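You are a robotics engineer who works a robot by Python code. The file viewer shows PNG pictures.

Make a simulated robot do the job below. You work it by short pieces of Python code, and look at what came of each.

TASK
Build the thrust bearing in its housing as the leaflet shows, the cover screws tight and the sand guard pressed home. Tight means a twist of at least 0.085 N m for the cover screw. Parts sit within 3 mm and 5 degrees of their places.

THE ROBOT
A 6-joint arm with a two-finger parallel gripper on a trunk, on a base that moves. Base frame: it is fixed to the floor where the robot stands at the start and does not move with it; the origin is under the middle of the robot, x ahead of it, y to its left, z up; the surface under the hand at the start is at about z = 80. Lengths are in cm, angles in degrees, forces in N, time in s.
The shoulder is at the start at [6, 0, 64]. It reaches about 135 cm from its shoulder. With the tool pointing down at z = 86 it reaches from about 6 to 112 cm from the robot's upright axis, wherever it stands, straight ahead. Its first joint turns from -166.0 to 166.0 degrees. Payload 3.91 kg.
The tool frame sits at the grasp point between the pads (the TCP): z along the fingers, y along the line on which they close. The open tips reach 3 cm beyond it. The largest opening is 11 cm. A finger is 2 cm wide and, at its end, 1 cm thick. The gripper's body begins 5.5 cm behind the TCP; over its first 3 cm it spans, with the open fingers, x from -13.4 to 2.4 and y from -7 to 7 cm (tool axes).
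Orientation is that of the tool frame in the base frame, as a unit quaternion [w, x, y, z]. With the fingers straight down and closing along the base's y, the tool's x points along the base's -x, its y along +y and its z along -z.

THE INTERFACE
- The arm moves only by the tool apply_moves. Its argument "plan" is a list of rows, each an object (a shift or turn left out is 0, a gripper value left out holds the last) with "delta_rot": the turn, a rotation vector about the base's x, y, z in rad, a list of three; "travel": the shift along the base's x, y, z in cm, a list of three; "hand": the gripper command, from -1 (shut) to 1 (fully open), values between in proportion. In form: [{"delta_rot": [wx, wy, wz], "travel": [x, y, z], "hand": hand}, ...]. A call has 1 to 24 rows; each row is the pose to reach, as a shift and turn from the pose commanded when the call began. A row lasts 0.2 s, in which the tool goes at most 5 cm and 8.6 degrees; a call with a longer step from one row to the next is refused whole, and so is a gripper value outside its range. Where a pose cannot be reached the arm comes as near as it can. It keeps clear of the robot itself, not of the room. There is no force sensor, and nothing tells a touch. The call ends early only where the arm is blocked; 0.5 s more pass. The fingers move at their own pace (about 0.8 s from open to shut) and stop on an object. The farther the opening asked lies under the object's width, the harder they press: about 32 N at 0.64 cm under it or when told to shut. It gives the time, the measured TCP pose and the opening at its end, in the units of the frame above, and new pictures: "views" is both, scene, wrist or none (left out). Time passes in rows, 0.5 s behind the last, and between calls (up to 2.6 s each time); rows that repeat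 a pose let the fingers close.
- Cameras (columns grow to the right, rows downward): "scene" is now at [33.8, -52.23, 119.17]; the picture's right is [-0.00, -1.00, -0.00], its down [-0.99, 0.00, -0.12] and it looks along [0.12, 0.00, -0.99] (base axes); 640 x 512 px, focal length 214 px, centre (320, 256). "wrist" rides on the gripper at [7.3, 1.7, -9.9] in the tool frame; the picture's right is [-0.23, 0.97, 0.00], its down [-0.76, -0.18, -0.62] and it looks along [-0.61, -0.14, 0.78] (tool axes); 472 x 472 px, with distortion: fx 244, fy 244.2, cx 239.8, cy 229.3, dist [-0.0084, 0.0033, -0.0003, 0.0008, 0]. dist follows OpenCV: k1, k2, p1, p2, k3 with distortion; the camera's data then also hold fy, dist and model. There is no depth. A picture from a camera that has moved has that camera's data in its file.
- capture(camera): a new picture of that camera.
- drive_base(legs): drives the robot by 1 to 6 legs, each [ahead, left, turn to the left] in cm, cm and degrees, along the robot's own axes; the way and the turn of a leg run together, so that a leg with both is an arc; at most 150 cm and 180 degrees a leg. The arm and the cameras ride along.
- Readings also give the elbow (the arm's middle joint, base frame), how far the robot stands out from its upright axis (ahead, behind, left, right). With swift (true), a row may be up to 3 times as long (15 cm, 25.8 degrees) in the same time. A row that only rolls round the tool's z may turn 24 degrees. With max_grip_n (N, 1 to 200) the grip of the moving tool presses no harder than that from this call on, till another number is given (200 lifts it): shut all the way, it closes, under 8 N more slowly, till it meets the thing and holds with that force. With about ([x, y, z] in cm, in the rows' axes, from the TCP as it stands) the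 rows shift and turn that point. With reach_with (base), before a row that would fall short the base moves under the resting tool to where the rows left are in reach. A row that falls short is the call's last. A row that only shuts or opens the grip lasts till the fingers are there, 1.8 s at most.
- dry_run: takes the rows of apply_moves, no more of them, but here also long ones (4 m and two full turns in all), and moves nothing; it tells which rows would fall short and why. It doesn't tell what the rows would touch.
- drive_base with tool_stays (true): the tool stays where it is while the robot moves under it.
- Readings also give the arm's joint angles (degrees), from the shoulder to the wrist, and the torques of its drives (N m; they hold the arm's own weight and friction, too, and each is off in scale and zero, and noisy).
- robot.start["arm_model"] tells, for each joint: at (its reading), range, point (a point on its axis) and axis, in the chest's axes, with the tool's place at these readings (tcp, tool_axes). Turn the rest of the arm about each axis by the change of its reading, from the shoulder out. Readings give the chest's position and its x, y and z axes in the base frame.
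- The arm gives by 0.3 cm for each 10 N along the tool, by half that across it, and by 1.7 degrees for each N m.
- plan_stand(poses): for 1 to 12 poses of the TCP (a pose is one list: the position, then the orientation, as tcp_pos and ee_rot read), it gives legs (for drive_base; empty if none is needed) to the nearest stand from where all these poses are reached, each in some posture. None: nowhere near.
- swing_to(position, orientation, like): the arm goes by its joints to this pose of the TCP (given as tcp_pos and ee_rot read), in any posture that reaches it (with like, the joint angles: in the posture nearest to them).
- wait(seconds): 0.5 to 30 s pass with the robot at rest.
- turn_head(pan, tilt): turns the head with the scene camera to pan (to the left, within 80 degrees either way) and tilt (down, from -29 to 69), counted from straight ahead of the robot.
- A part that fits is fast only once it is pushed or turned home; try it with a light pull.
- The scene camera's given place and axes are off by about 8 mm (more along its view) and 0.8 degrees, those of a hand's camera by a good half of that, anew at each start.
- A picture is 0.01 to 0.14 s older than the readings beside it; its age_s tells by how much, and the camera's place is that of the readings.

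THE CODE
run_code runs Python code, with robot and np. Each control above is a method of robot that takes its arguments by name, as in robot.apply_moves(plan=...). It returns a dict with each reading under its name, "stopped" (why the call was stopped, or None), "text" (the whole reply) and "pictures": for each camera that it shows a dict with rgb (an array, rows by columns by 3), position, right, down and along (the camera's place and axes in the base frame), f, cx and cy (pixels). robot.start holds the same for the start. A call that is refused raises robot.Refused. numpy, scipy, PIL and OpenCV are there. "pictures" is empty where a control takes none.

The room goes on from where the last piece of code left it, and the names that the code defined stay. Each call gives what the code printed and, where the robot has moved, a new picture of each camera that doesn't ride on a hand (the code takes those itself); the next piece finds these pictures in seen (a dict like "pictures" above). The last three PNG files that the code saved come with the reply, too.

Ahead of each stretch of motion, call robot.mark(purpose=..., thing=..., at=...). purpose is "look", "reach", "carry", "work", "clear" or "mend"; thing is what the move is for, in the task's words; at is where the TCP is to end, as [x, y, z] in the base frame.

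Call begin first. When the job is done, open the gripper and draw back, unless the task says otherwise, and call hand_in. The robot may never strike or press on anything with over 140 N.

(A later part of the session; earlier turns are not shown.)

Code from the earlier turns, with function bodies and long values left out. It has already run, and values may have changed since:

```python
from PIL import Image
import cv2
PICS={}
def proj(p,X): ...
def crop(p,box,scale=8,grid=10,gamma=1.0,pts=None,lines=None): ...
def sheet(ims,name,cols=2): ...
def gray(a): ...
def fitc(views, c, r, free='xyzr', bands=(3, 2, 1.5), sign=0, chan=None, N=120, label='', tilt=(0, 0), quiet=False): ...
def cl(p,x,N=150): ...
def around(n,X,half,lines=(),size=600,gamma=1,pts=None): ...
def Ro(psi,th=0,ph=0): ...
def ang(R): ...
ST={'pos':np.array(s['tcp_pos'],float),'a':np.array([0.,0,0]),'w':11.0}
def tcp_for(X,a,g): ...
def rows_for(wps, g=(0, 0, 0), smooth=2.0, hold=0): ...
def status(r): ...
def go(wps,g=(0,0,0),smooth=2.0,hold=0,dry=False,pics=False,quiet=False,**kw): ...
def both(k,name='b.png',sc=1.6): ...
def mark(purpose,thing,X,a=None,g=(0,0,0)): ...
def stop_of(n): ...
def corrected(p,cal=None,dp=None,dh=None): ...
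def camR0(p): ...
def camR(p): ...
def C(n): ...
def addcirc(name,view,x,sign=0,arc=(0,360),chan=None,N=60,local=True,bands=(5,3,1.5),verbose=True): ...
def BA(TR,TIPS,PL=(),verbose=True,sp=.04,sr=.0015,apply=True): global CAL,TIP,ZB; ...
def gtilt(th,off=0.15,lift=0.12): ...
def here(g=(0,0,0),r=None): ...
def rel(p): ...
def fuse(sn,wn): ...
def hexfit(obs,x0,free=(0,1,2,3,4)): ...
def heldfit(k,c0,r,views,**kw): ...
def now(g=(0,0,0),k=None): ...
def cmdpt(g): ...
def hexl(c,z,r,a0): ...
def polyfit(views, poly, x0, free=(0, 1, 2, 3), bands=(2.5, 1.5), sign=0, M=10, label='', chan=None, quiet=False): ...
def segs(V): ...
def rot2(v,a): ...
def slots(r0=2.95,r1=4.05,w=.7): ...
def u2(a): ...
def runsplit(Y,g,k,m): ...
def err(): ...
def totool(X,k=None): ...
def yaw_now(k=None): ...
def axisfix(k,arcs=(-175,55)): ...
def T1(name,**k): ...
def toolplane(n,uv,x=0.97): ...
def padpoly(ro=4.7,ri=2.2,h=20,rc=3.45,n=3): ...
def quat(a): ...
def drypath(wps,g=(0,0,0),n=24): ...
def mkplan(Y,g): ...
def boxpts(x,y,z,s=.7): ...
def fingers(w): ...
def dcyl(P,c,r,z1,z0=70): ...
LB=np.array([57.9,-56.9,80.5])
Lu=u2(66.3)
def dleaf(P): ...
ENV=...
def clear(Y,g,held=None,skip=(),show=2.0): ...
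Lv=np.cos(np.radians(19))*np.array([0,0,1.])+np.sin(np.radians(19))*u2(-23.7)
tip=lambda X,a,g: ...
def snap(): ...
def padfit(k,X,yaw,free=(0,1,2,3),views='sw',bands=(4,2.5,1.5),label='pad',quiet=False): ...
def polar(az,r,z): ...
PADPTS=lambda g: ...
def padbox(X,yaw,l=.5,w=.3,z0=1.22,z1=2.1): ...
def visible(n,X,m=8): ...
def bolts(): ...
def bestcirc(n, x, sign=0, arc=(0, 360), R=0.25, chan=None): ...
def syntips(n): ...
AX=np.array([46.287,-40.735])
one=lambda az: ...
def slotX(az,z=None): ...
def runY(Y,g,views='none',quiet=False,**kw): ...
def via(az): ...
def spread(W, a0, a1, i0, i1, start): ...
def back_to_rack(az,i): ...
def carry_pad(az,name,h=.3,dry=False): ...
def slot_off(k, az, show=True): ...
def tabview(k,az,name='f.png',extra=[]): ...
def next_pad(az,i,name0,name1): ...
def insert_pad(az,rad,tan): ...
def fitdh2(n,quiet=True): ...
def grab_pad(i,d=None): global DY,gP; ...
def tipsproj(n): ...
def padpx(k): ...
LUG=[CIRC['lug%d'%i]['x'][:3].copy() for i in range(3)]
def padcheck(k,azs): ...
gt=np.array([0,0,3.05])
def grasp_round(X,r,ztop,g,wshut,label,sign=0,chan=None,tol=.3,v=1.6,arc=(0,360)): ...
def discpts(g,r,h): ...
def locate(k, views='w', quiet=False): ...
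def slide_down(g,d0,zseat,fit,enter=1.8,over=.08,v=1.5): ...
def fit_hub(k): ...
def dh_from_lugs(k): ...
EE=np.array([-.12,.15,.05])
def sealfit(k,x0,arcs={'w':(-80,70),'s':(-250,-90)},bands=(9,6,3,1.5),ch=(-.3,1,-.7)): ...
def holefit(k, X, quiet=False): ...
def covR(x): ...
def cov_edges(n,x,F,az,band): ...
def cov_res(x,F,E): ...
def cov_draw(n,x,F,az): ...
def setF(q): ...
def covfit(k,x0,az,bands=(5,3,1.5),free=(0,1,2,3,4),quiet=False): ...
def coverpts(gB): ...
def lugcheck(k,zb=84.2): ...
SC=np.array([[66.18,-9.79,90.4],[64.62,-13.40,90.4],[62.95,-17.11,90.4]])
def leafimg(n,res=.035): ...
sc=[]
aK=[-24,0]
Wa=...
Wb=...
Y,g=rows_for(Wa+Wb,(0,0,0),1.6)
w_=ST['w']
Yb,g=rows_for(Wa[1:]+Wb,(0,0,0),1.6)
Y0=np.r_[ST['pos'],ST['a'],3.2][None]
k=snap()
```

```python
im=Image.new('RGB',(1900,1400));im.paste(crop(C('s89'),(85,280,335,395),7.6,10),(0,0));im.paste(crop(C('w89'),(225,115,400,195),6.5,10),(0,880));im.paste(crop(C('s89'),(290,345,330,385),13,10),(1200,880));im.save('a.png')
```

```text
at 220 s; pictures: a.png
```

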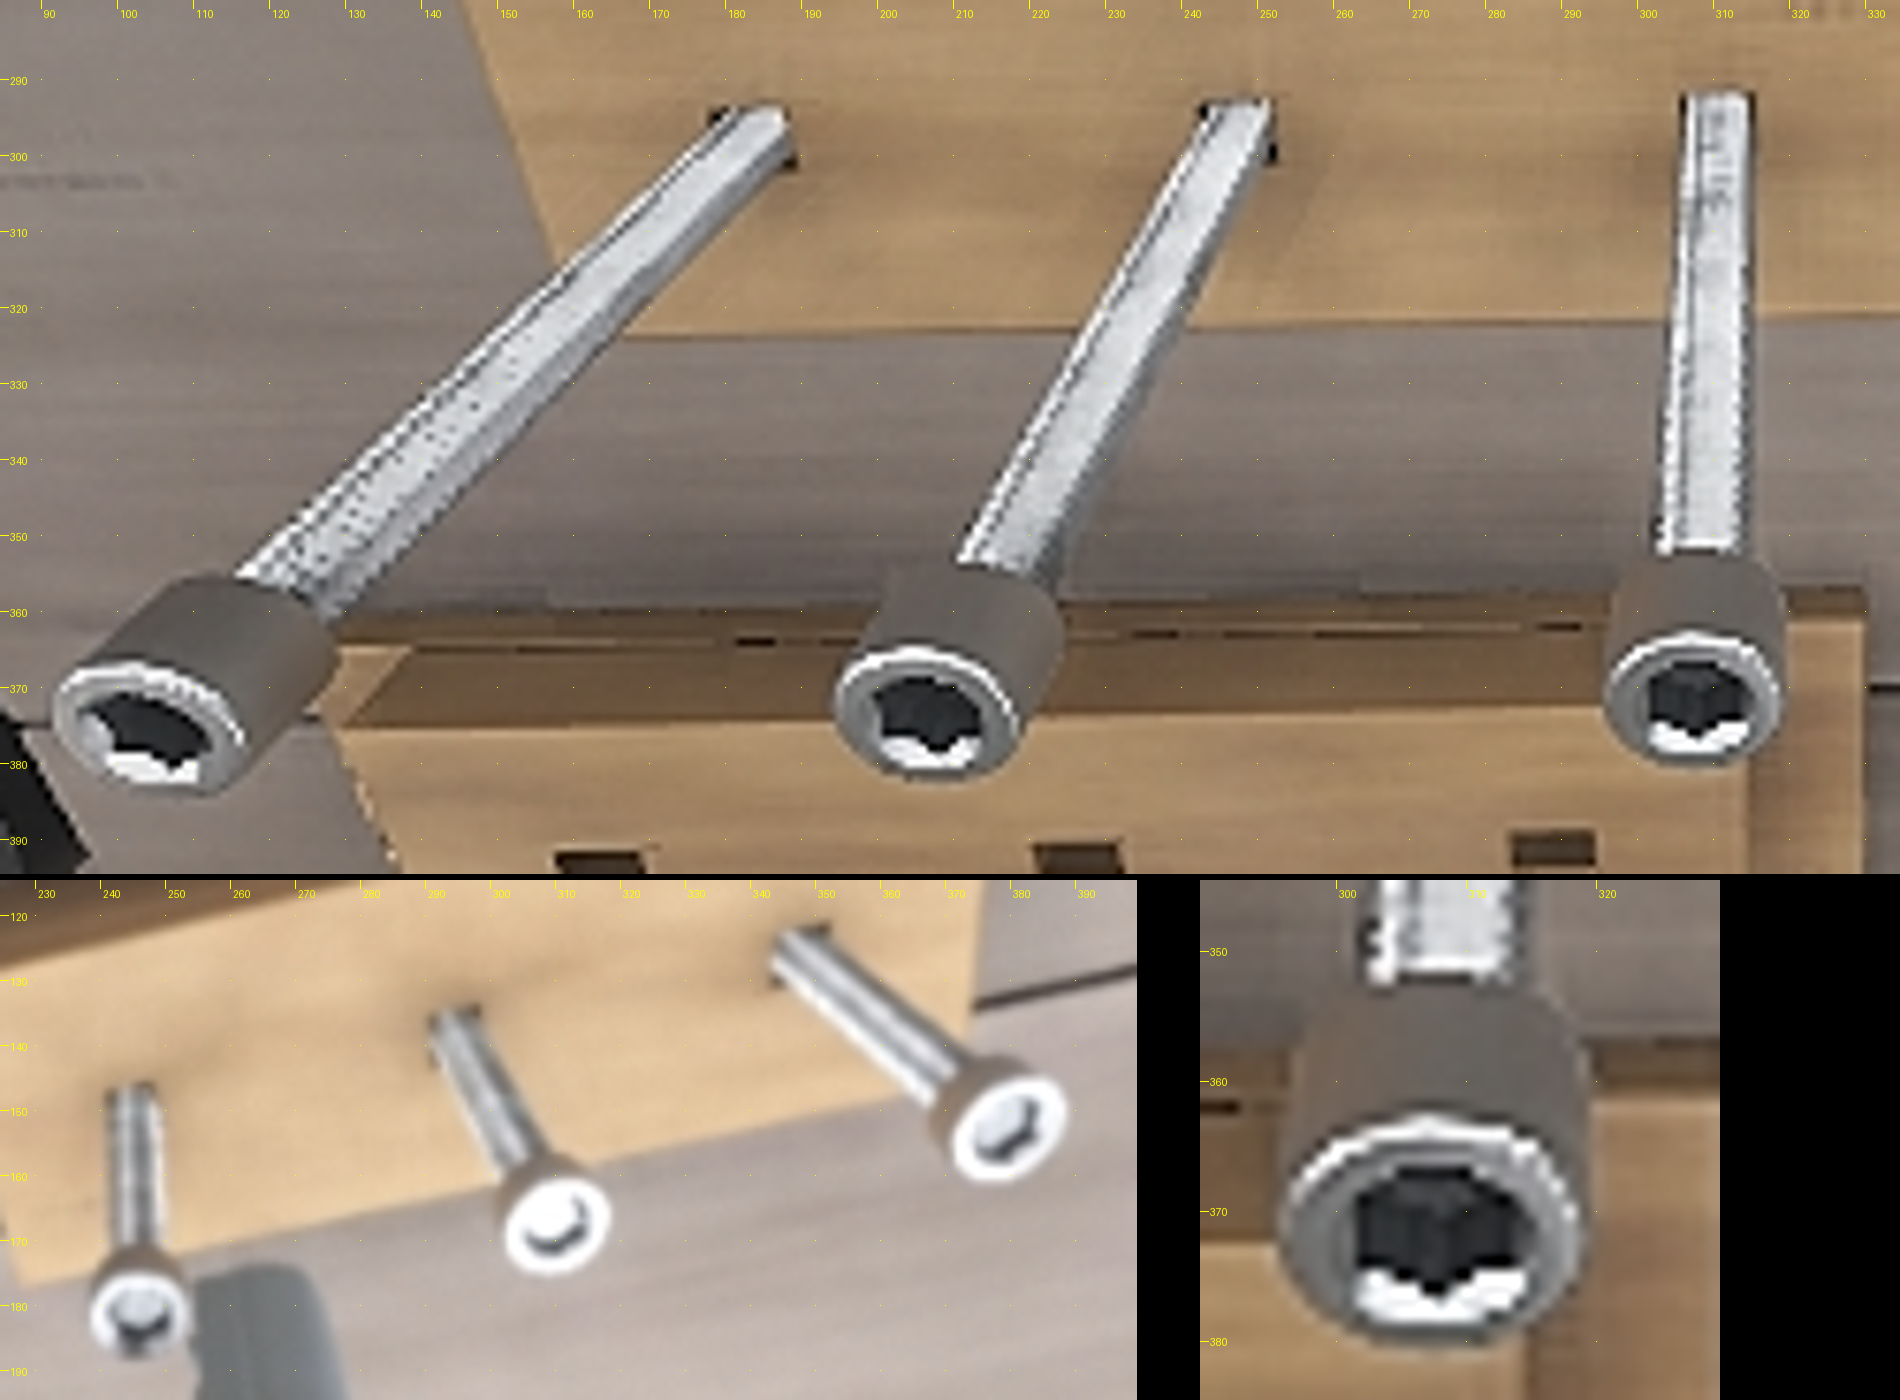

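```python
print(tipsproj('s89').round(1),tipsproj('w89').round(1))
HS=[T1('head',s89=a,w89=b) for a,b in(((307.5,371.8),(246,181.5)),((206.7,373.6),(310.3,167.6)),((104.3,375.5),(379.8,152.6)))]
BS=[T1('foot',s89=a,w89=b) for a,b in(((310.6,295.8),(245,149.7)),((247.6,296.8),(295,138.7)),((183.5,297.8),(347.8,126.6)))]
HF=[]
for h in HS:
    a=fitc([('s89',60,250),('w89',-150,100)],h-[0,0,.05],.52,free='xyzr',bands=(1.5,1),label='top');HF.append(a)
L=[np.r_[a[:2],a[2]-dz,a[3]] for a in HF for dz in(0,.9)]
im=Image.new('RGB',(1900,1400));im.paste(crop(C('s89'),(85,280,335,395),7.6,10,lines=[cl(C('s89'),a,40) for a in L]),(0,0));im.paste(crop(C('w89'),(225,115,400,195),6.5,10,lines=[cl(C('w89'),a,30) for a in L]),(0,880));im.save('a.png')
```

```text
[[284.  400. ]
 [368.6 399.5]
 [287.3 438. ]
 [363.7 437.4]] [[260.  204.7]
 [217.8 212.8]
 [254.  175.9]
 [208.4 185.4]]
head [ 63.36 -16.54  89.83] [[0.1, 0.0], [0.1, -0.0]]
head [ 64.95 -12.86  89.83] [[-0.3, 0.0], [-0.2, -0.0]]
head [66.55 -9.17 89.83] [[-0.3, 0.0], [-0.1, -0.1]]
foot [ 63.36 -16.53  84.33] [[0.2, 0.0], [0.2, -0.0]]
foot [ 64.98 -12.88  84.38] [[-0.2, -0.0], [-0.2, -0.0]]
foot [66.59 -9.21 84.4 ] [[-0.1, -0.0], [-0.1, -0.0]]
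top c [ 63.393 -16.542  89.83 ] r 0.486  n 140 inl 0.71 med 0.28
top c [ 64.963 -12.867  89.841] r 0.489  n 146 inl 0.91 med 0.13
top c [66.599 -9.167 89.804] r 0.485  n 146 inl 0.86 med 0.10
at 220 s; pictures: a.png
```

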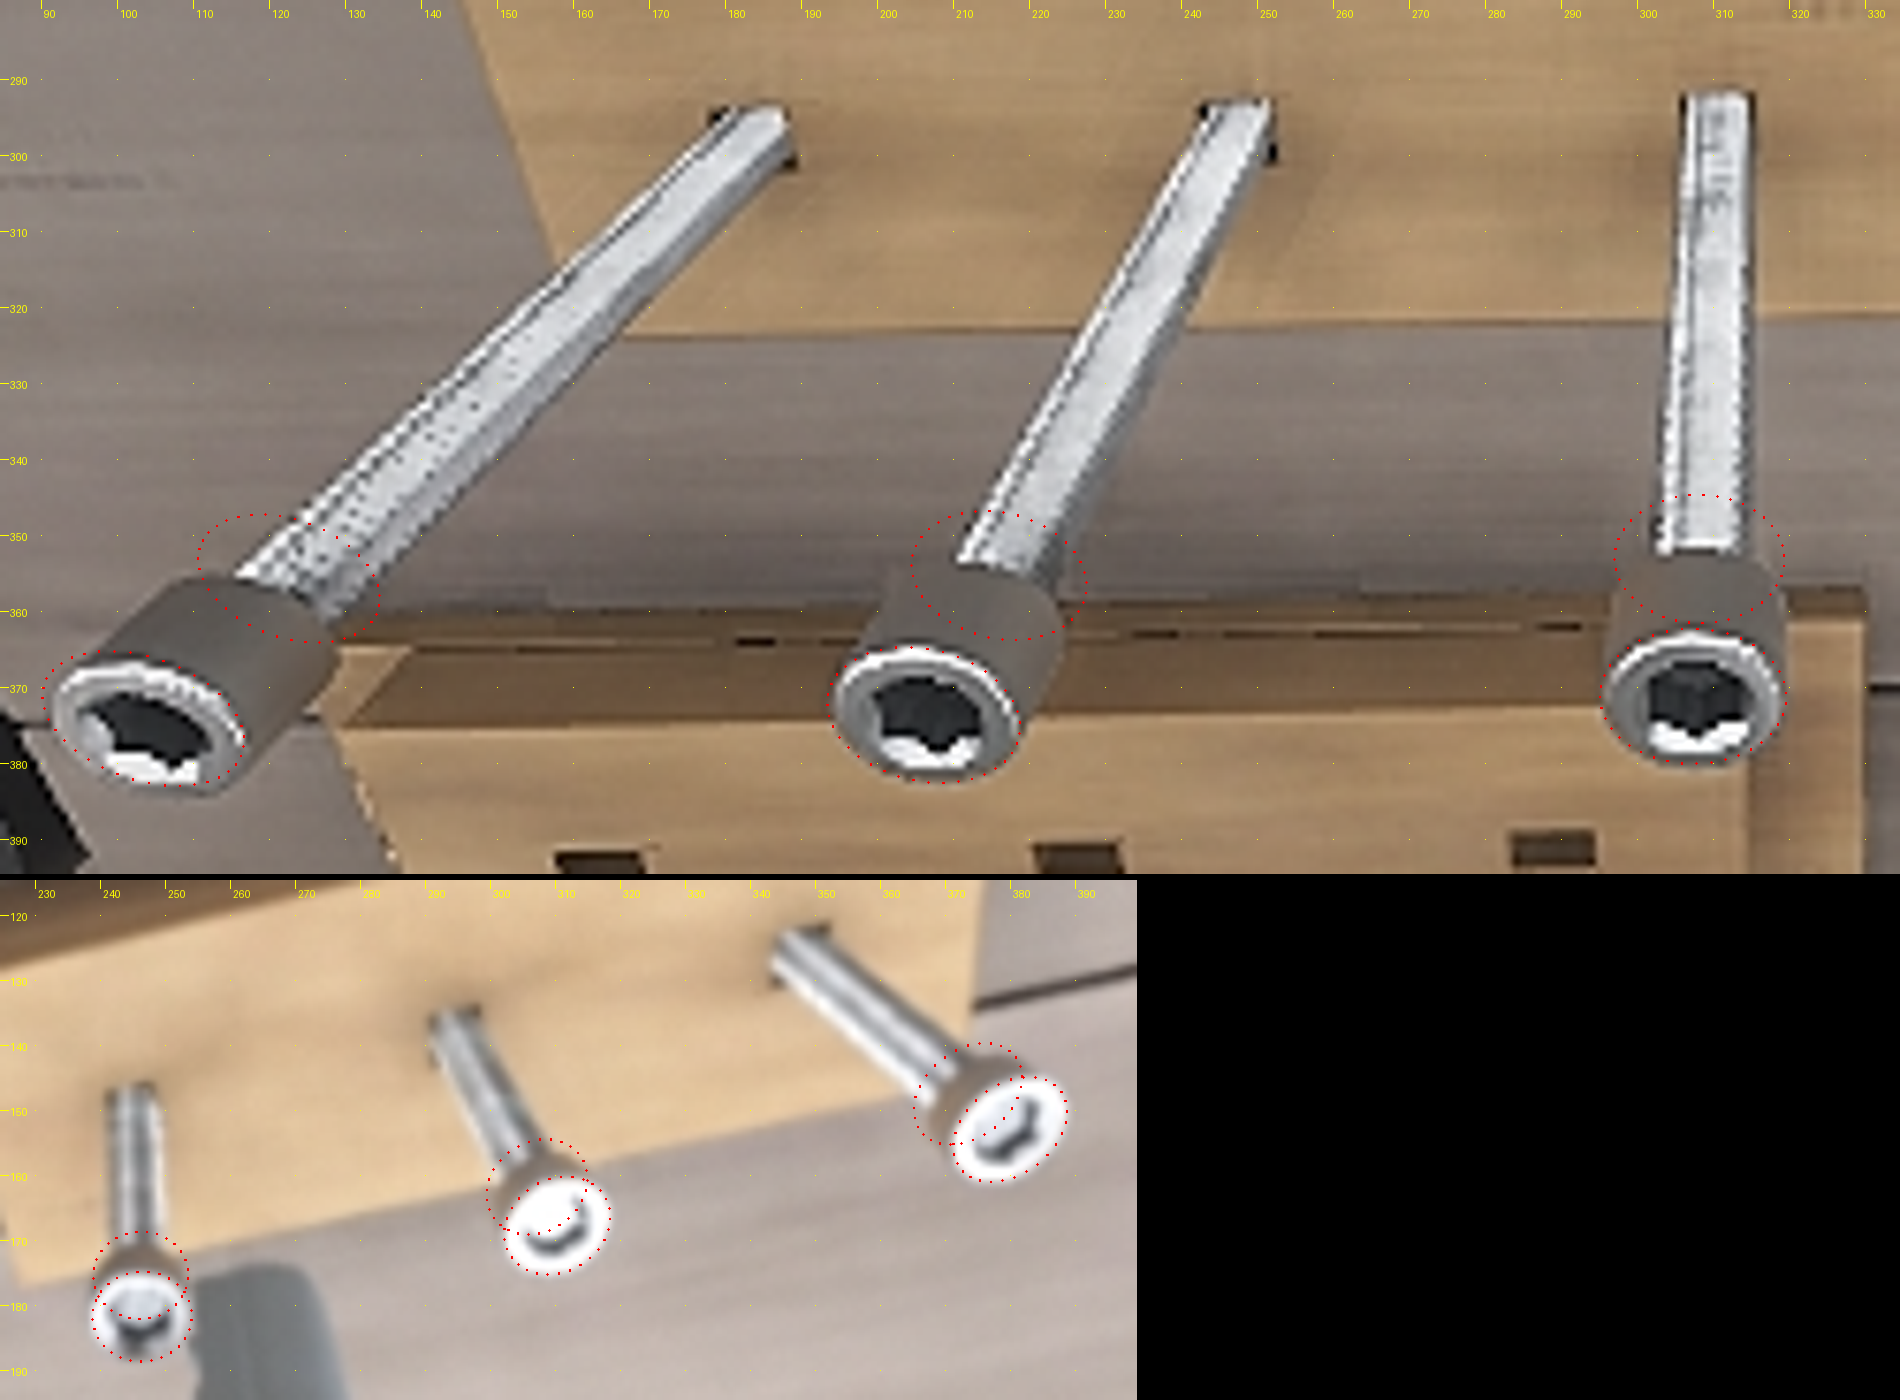

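```python
SC=np.array([[63.375,-16.54,89.85],[64.96,-12.865,89.85],[66.58,-9.17,89.85]])
tg=SC[0]+[0,0,3.05-.75]
e=err();print(e)
go([dict(p=tg+[0,0,1.4]-e,v=1),dict(p=tg-e,v=.9)],smooth=1.0);k=snap()
def headfit(k,X,label='head',free='xyz'):
    ps=yaw_now(k)[0]
    a=fitc([('s%d'%k,ps+100,ps+260),('w%d'%k,ps-120,ps+120)],X,.49,free=free,bands=(3,2,1.2),label=label);print('in tool',totool(a[:3],k));return a
def zoomtips(k,X=None,half=2.2,lines=()):
    X=now(gt,k) if X is None else X
    sheet([around('s%d'%k,X,half,lines=lines,size=800,gamma=.8),around('w%d'%k,X,half,lines=lines,size=800)],'a.png')
print(now()-tg,yaw_now());a=headfit(k,SC[0]);zoomtips(k,lines=[a])
```

```text
[-0.08   0.173 -0.083]
t 221.5 tcp [63.28, -16.56, 92.36] ang [-24.13   0.15  -0.38] w 2.46 | err [-0.18  0.15  0.13] [-0.29  0.3  -0.13] stop None
   j [16.1, 0.9, 0.0, 104.9, -0.2, 74.2, 8.1] tq [2.2, -30.46, -0.14, -16.63, 0.04, -0.31, -0.26]
s90 head [-0.171  0.207] -0.023 score 62
[-0.045 -0.026  0.187] [-24.141   0.192  -0.231]
head c [ 63.181 -16.436  89.739] r 0.490  n 133 inl 0.56 med 0.44
in tool [0.18  0.069 2.599]
at 222 s; pictures: scene, a.png
```

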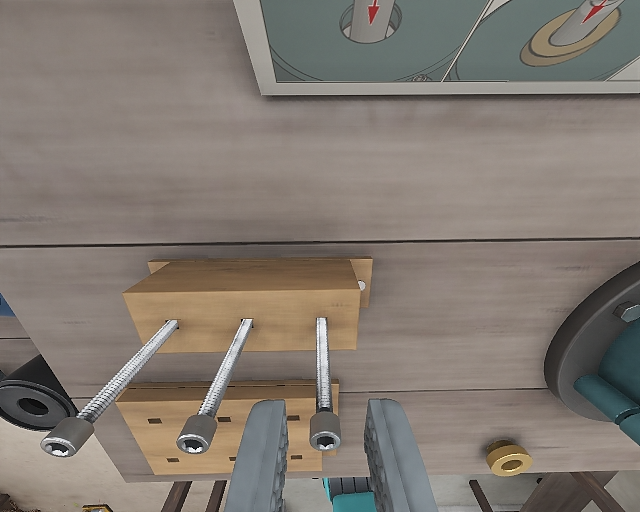

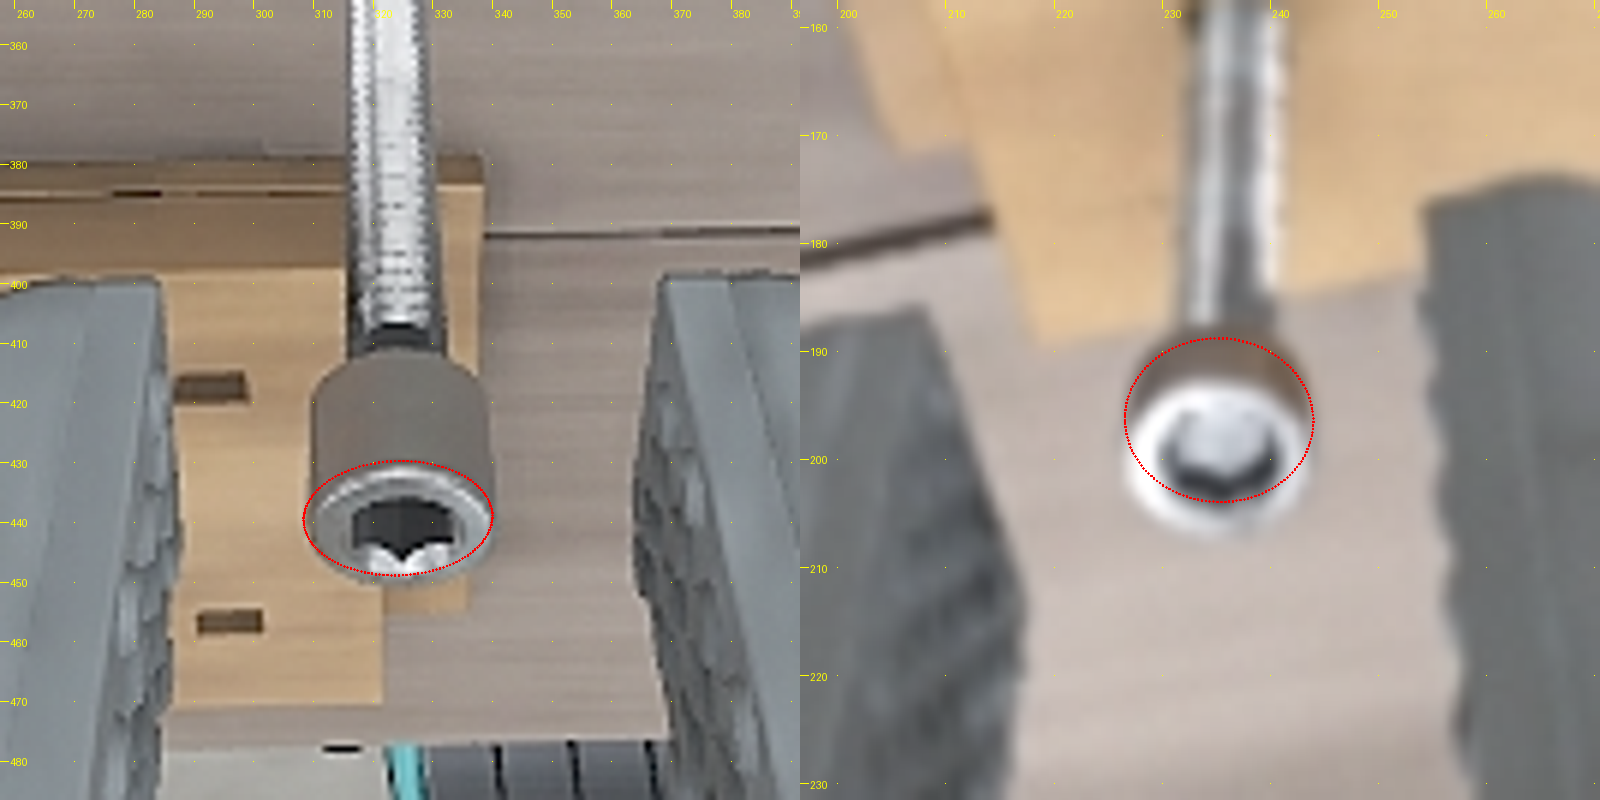

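```python
h=T1('head',s90=(324.5,440.8),w90=(235.2,199.8));print(totool(h))
go([dict(d=[0,0,-.22],w=1.6,n=1),dict(w=0,n=1),dict(n=2)],smooth=.01);k=snap()
def headtop(k,X):
    ps=yaw_now(k)[0]
    a=fitc(['w%d'%k],X,.46,free='xy',sign=-1,bands=(4,2.5,1.5),quiet=True)
    return a
print(now(),yaw_now());zoomtips(k)
```

```text
head [ 63.3  -16.51  89.85] [[0.5, 0.1], [0.3, -0.1]]
[0.038 0.048 2.49 ]
t 222.6 tcp [63.4, -16.65, 92.22] ang [-24.13   0.15  -0.38] w 0.83 | err [-0.06  0.06  0.21] [-0.29  0.3  -0.13] stop None
   j [16.2, 0.9, 0.0, 104.9, -0.1, 74.1, 8.0] tq [2.16, -27.92, 0.15, -15.13, 0.03, -0.03, -0.36]
s91 head [-0.169  0.192] -0.02 score 52
[ 63.355 -16.671  92.247] [-24.159   0.162  -0.234]
at 223 s; pictures: scene, a.png
```

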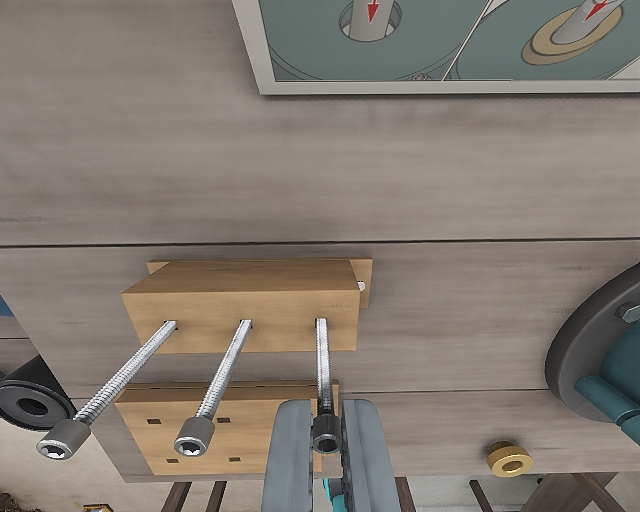

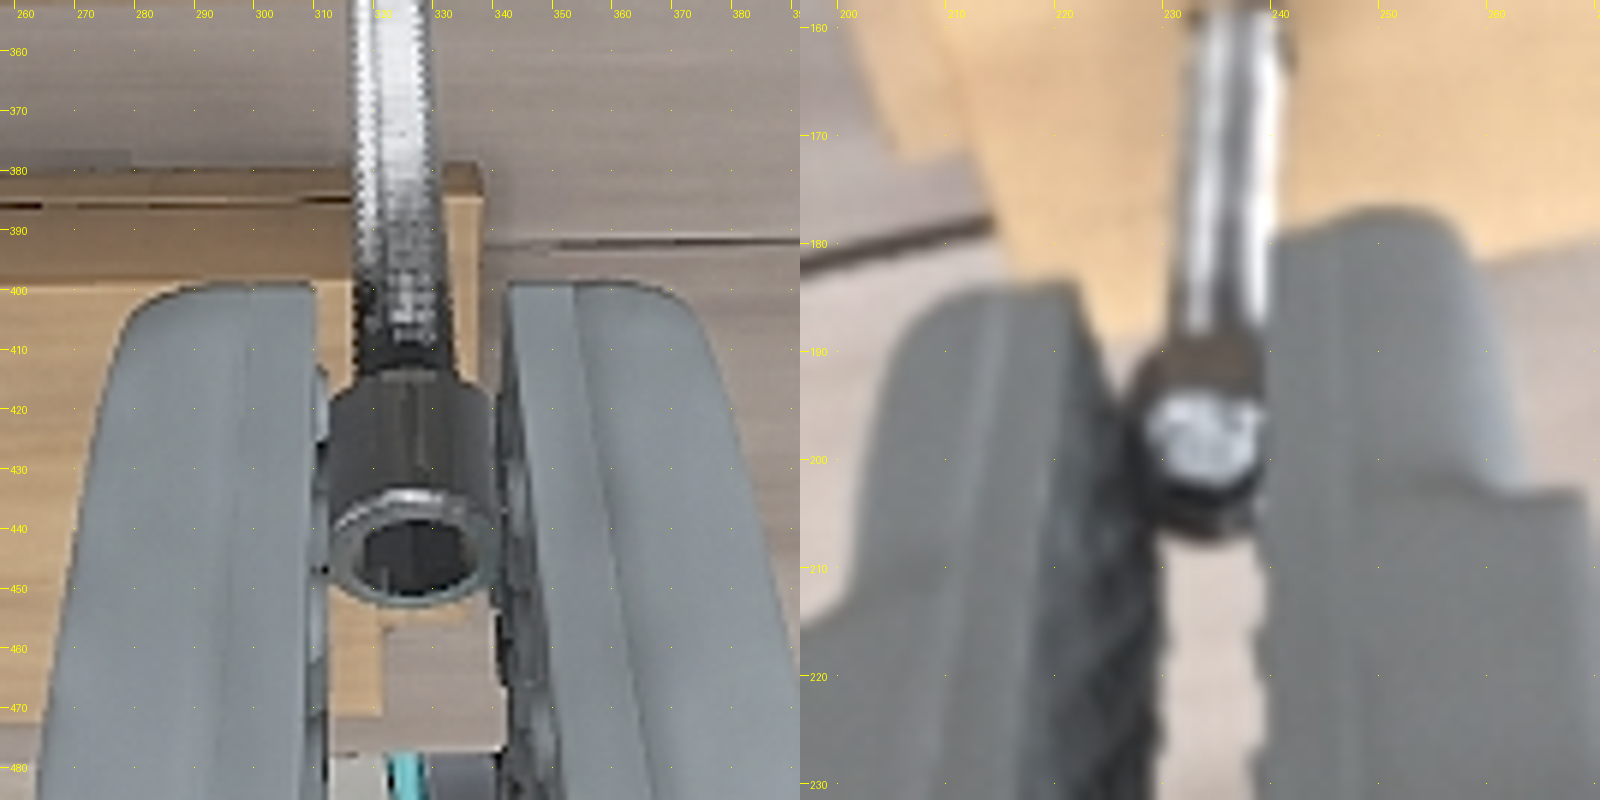

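```python
gS=np.array([0.0,0,12.0])
ZT=92.2
def j1at(X): return -np.degrees(np.arctan2(X[1]+.25,X[0]-6.24))
def psirange(X): return 166-j1at(X),-166-j1at(X)
print([psirange(l) for l in LUG])
def screwpts(): return np.c_[np.zeros(10),np.zeros(10),np.linspace(3,12,10)]
def carry_screw(i,via=()):
    X=np.r_[LUG[i][:2],ZT+1.2];ps=psirange(X)[0];c0=cmdpt(gS);p0=ST['a'][0]
    W=[dict(d=[0,0,1.2],v=1.0),dict(d=[0,0,3.8],v=2.0),dict(p=c0+[-3,-4,11],a=[p0+(ps-p0)*.25,0],va=8.2)]+[dict(p=v,a=[p0+(ps-p0)*.75,0],va=8.2) for v in via]+[dict(p=X+[0,0,1.6]-EE,a=[ps,0],va=8.2),dict(p=X-EE,v=1.2)]
    Y,g=rows_for(W,gS,1.5);return W,Y,g
ENV['screws']=lambda P:np.min([dcyl(P,c[:2],.55,89.9) for c in SC[1:]],0)
W,Y,g=carry_screw(2);clear(Y,g,held=screwpts(),show=3);print(drypath(W,gS))
mark('carry','cover screw',np.r_[LUG[2][:2],83.9],[psirange(LUG[2])[0],0],gS)
runY(Y,g);k=snap();both(k);zoomtips(k,np.r_[LUG[2][:2],ZT+.6],2.2)
```

```text
[(np.float64(123.08272627737779), np.float64(-208.9172737226222)), (np.float64(113.44520772249162), np.float64(-218.5547922775084)), (np.float64(125.63444454099664), np.float64(-206.36555545900336))]
25 rows; near: {('fing', 'screws'): (2.53, 25), ('held', 'bench'): (0.48, 25), ('held', 'cover'): (1.1, 24)}
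every row is in reach
t 228.6 tcp [45.49, -33.62, 105.35] ang [125.23  -0.36   0.06] w 0.83 | err [-0.1   0.13 -0.  ] [ 0.26  0.25 -0.4 ] stop None
   j [40.5, -7.4, 0.0, 99.8, 0.0, 87.9, -165.7] tq [2.09, -20.67, -0.13, -16.56, 0.17, 0.04, -0.22]
s92 head [0.787 0.261] -0.042 score 46
at 229 s; pictures: scene, b.png, a.png
```

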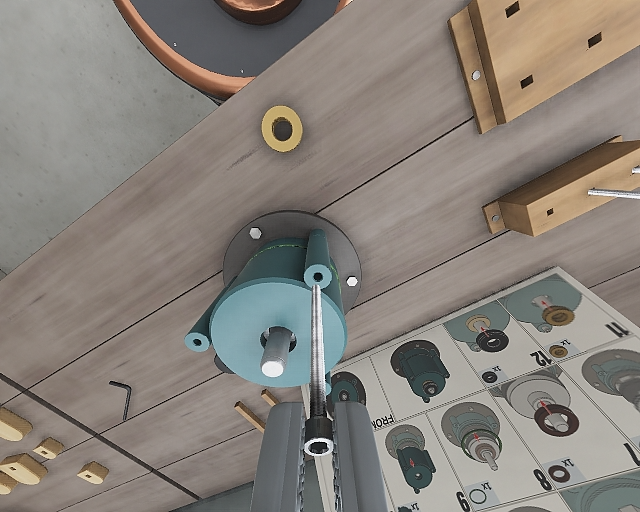

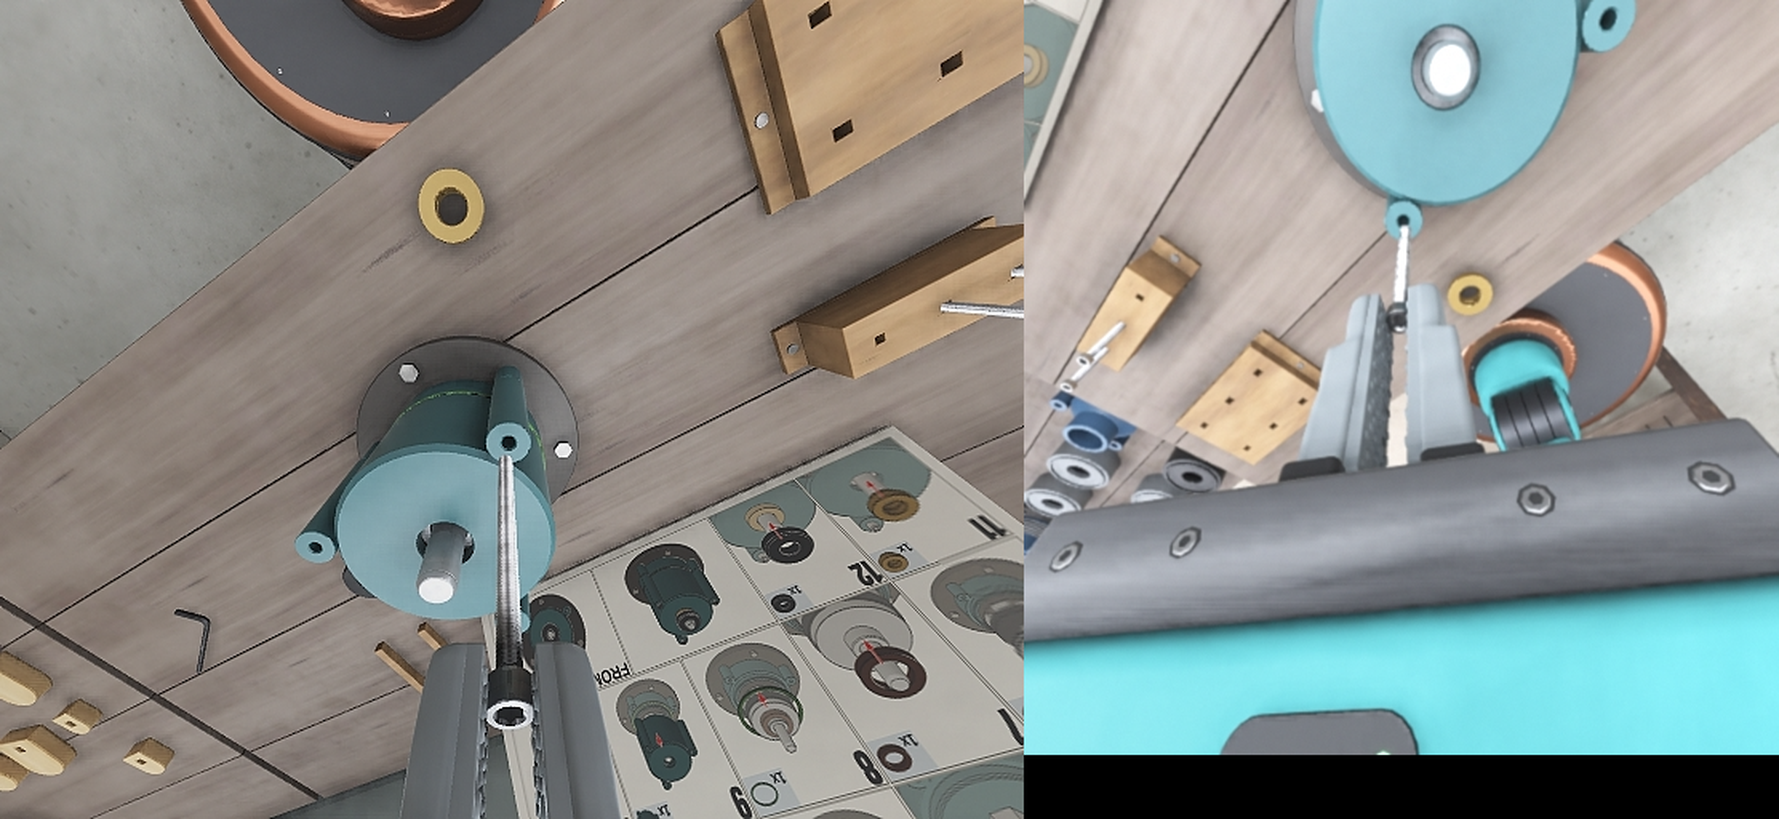

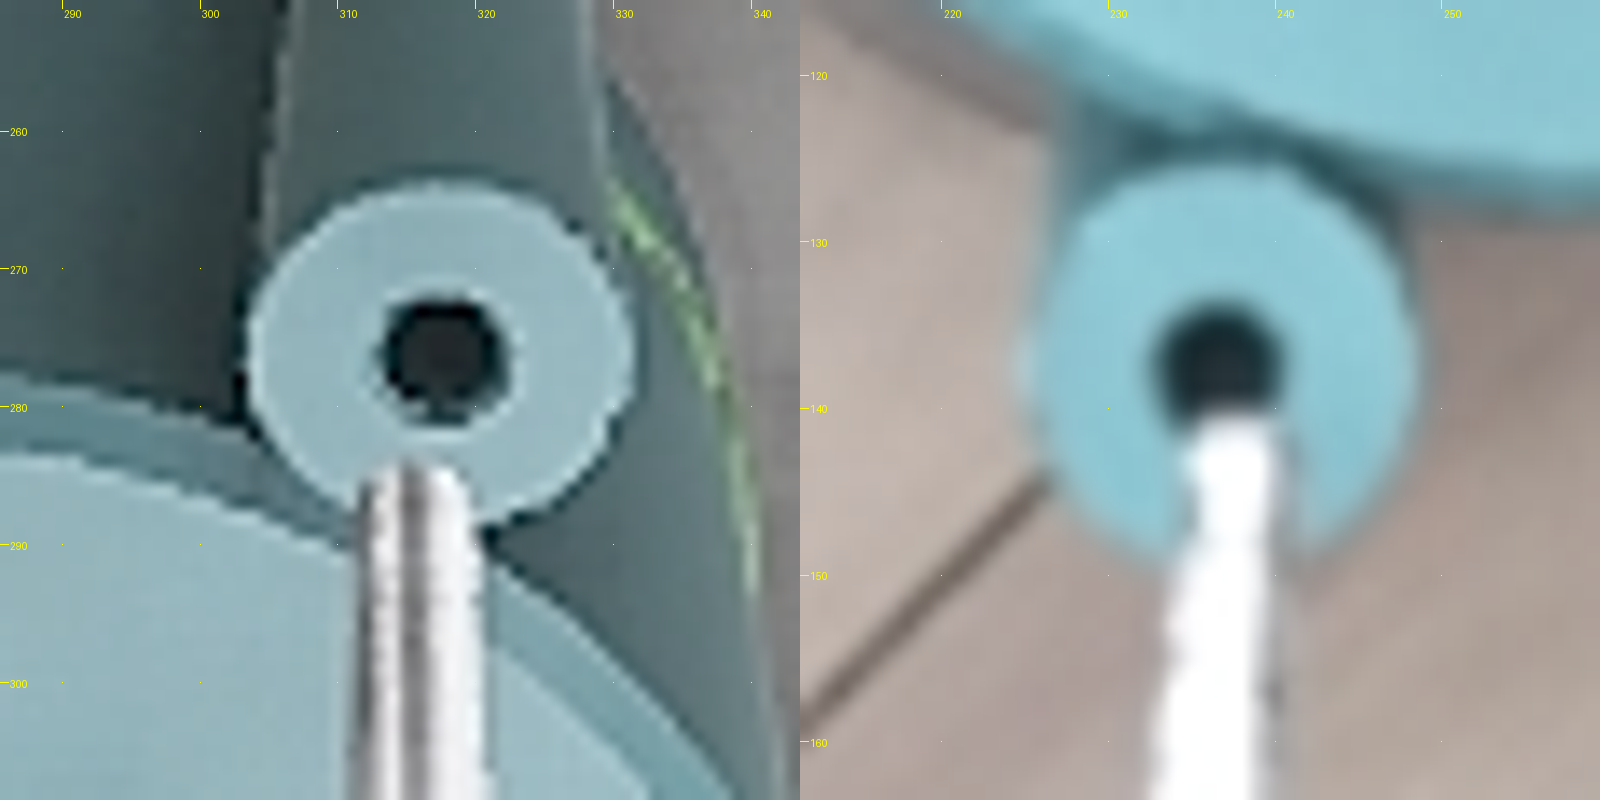

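```python
Hh=T1('hole',s92=(317.6,276.4),w92=(236.8,137.3));Tp=T1('tip',s92=(315.6,287.3),w92=(237.6,143.3))
hd=T1('head',s92=(318.8,445.6),w92=(233.8,200.3))
print('tip-hole',Tp-Hh,'tip in tool',totool(Tp),'head',totool(hd),'hole-LUG',Hh[:2]-LUG[2][:2], 'len',np.linalg.norm(Tp-hd), 'lean',np.degrees((hd-Tp)[:2]/9.6))
H1=fitc(['s92','w92'],np.r_[LUG[1][:2],92.2],1.09,free='xyz',bands=(3,2,1.2),label='lug1');print(H1[:2]-LUG[1][:2])
H2=fitc(['s92','w92'],Hh,1.09,free='xyz',bands=(2,1.2),label='lug2');print(H2[:2]-LUG[2][:2])
sh=fitc(['s92','w92'],np.r_[AX,95.0],.8,free='xyzr',sign=-1,bands=(3,2,1.2),label='shaft');print(sh[:2]-AX)
ho=fitc(['w92'],np.r_[AX,92.2],1.58,free='xyr',bands=(2,1.2),label='bore');print(ho[:2]-AX)
```

```text
hole [ 45.54 -33.59  92.04] [[-1.2, -0.1], [-1.0, 0.2]]
tip [ 45.45 -33.67  93.69] [[-0.7, -0.1], [-0.6, 0.1]]
head [ 45.58 -33.69 102.95] [[0.3, 0.0], [0.1, -0.0]]
tip-hole [-0.096 -0.082  1.652] tip in tool [ 0.027  0.044 11.665] head [ 0.073 -0.029  2.406] hole-LUG [0.068 0.012] len 9.259736150390795 lean [ 0.783 -0.137]
lug1 c [ 40.408 -45.014  91.826] r 1.090  n 194 inl 0.49 med 0.53
[-0.11  -0.003]
lug2 c [ 45.625 -33.594  91.991] r 1.090  n 234 inl 0.56 med 0.35
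[0.151 0.006]
shaft c [ 46.29  -40.717  94.898] r 0.827  n 238 inl 0.65 med 0.25
[0.003 0.018]
bore c [ 46.238 -40.712  92.2  ] r 1.599  n 120 inl 1.00 med 0.09
[-0.049  0.023]
at 229 s; pictures: none, as the robot has not moved
```

```python
gS=totool(Tp);gH=totool(hd)
d=Hh-Tp
go([dict(d=[d[0],d[1],d[2]+.35],v=.8)],gS,smooth=1.0);k=snap()
print(now(gS)-Hh,now(gH)-Hh);zoomtips(k,Hh+[0,0,.2],1.6)
```

```text
t 229.7 tcp [45.48, -33.53, 104.13] ang [125.59   0.05   0.1 ] w 0.83 | err [-0.21  0.14  0.08] [-0.1   0.05 -0.05] stop None
   j [40.4, -7.6, 0.0, 101.3, -0.1, 86.1, -166.1] tq [1.25, -20.88, 0.15, -16.43, 0.03, 0.05, -0.37]
s93 head [0.815 0.265] -0.042 score 46
[-0.054 -0.093  0.404] [ 0.037 -0.06   9.664]
at 230 s; pictures: scene, a.png
```

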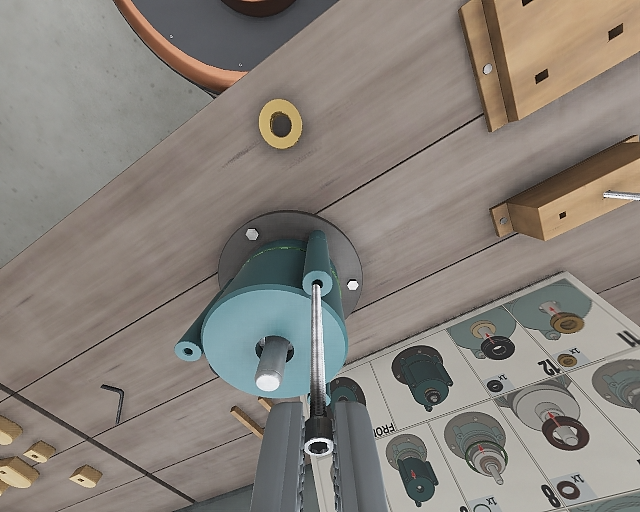

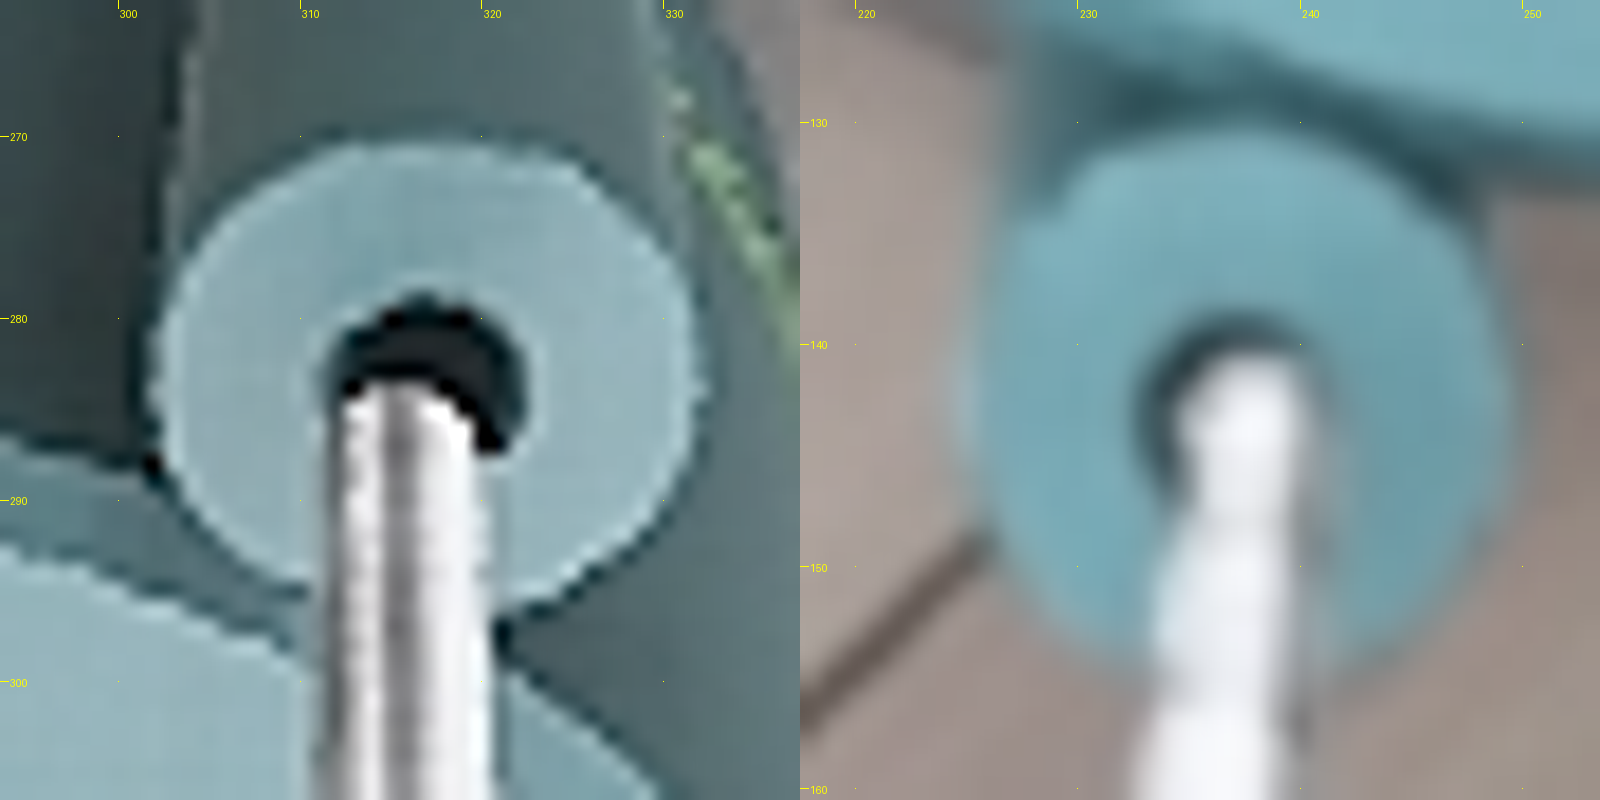

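```python
e0=err()
go([dict(d=[.05,.06,-.2],v=.3),dict(d=[0,0,-.8],v=.4),dict(d=[-.03,0,-1.0],v=1)],gS,smooth=.8);k=snap()
print(now(gS)-Hh,now(gH)-Hh,err()-e0);zoomtips(k,Hh+[0,0,3.2],5.5)
```

```text
t 231.1 tcp [45.55, -33.54, 102.17] ang [125.59   0.05   0.1 ] w 0.83 | err [-0.16  0.07  0.12] [-0.1   0.05 -0.05] stop None
   j [40.3, -7.7, 0.0, 103.4, -0.1, 84.1, -166.0] tq [2.06, -21.21, 0.1, -16.22, 0.11, 0.07, -0.29]
s94 head [0.812 0.279] -0.037 score 48
[ 0.005 -0.043 -1.549] [ 0.101 -0.006  7.71 ] [ 0.045 -0.005  0.046]
at 231 s; pictures: scene, a.png
```

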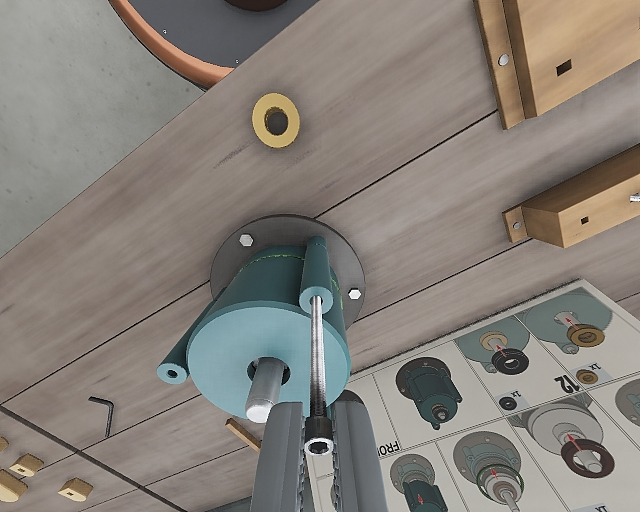

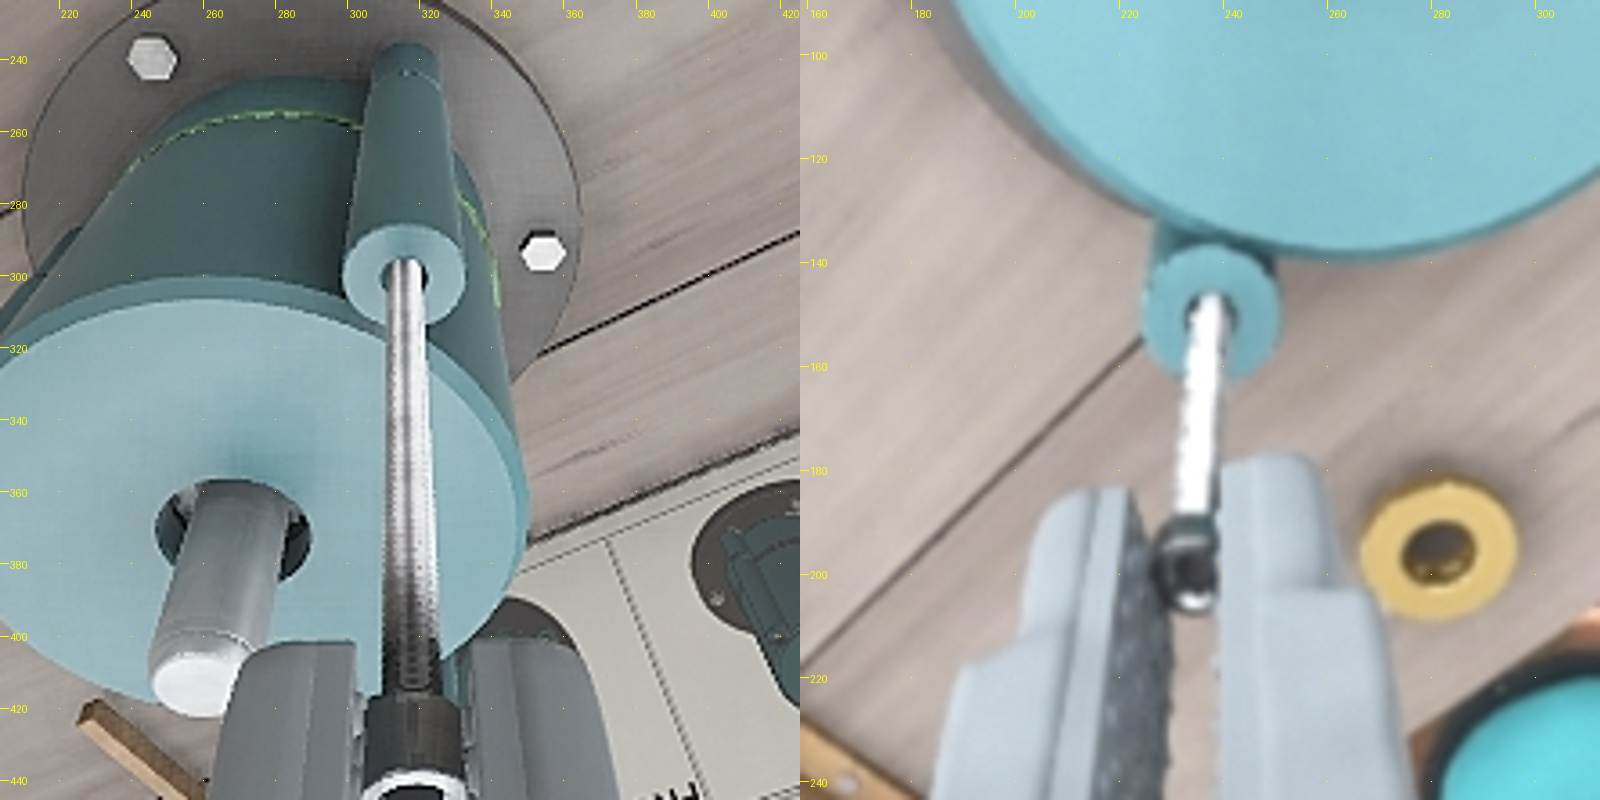

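```python
go([dict(d=[-.07,0,-5.2],v=1.7),dict(d=[0,0,-.9],v=.7)],gS,smooth=1.0);k=snap()
print(now(gS)-Hh,now(gH)-Hh,err()-e0,now(gS)[2]);zoomtips(k,Hh+[0,0,.3],2.2)
```

```text
t 232.6 tcp [45.61, -33.53, 96.08] ang [125.59   0.1    0.2 ] w 0.83 | err [-0.03  0.08  0.13] [-0.2   0.1  -0.05] stop None
   j [40.3, -7.3, 0.0, 109.5, -0.1, 77.6, -166.0] tq [1.32, -20.0, -0.55, -15.63, 0.06, -0.14, -0.44]
s95 head [0.793 0.38 ] -0.042 score 49
[-0.039  0.016 -7.676] [0.06  0.055 1.583] [0.074 0.057 0.019] 84.36512516943363
at 233 s; pictures: scene, a.png
```

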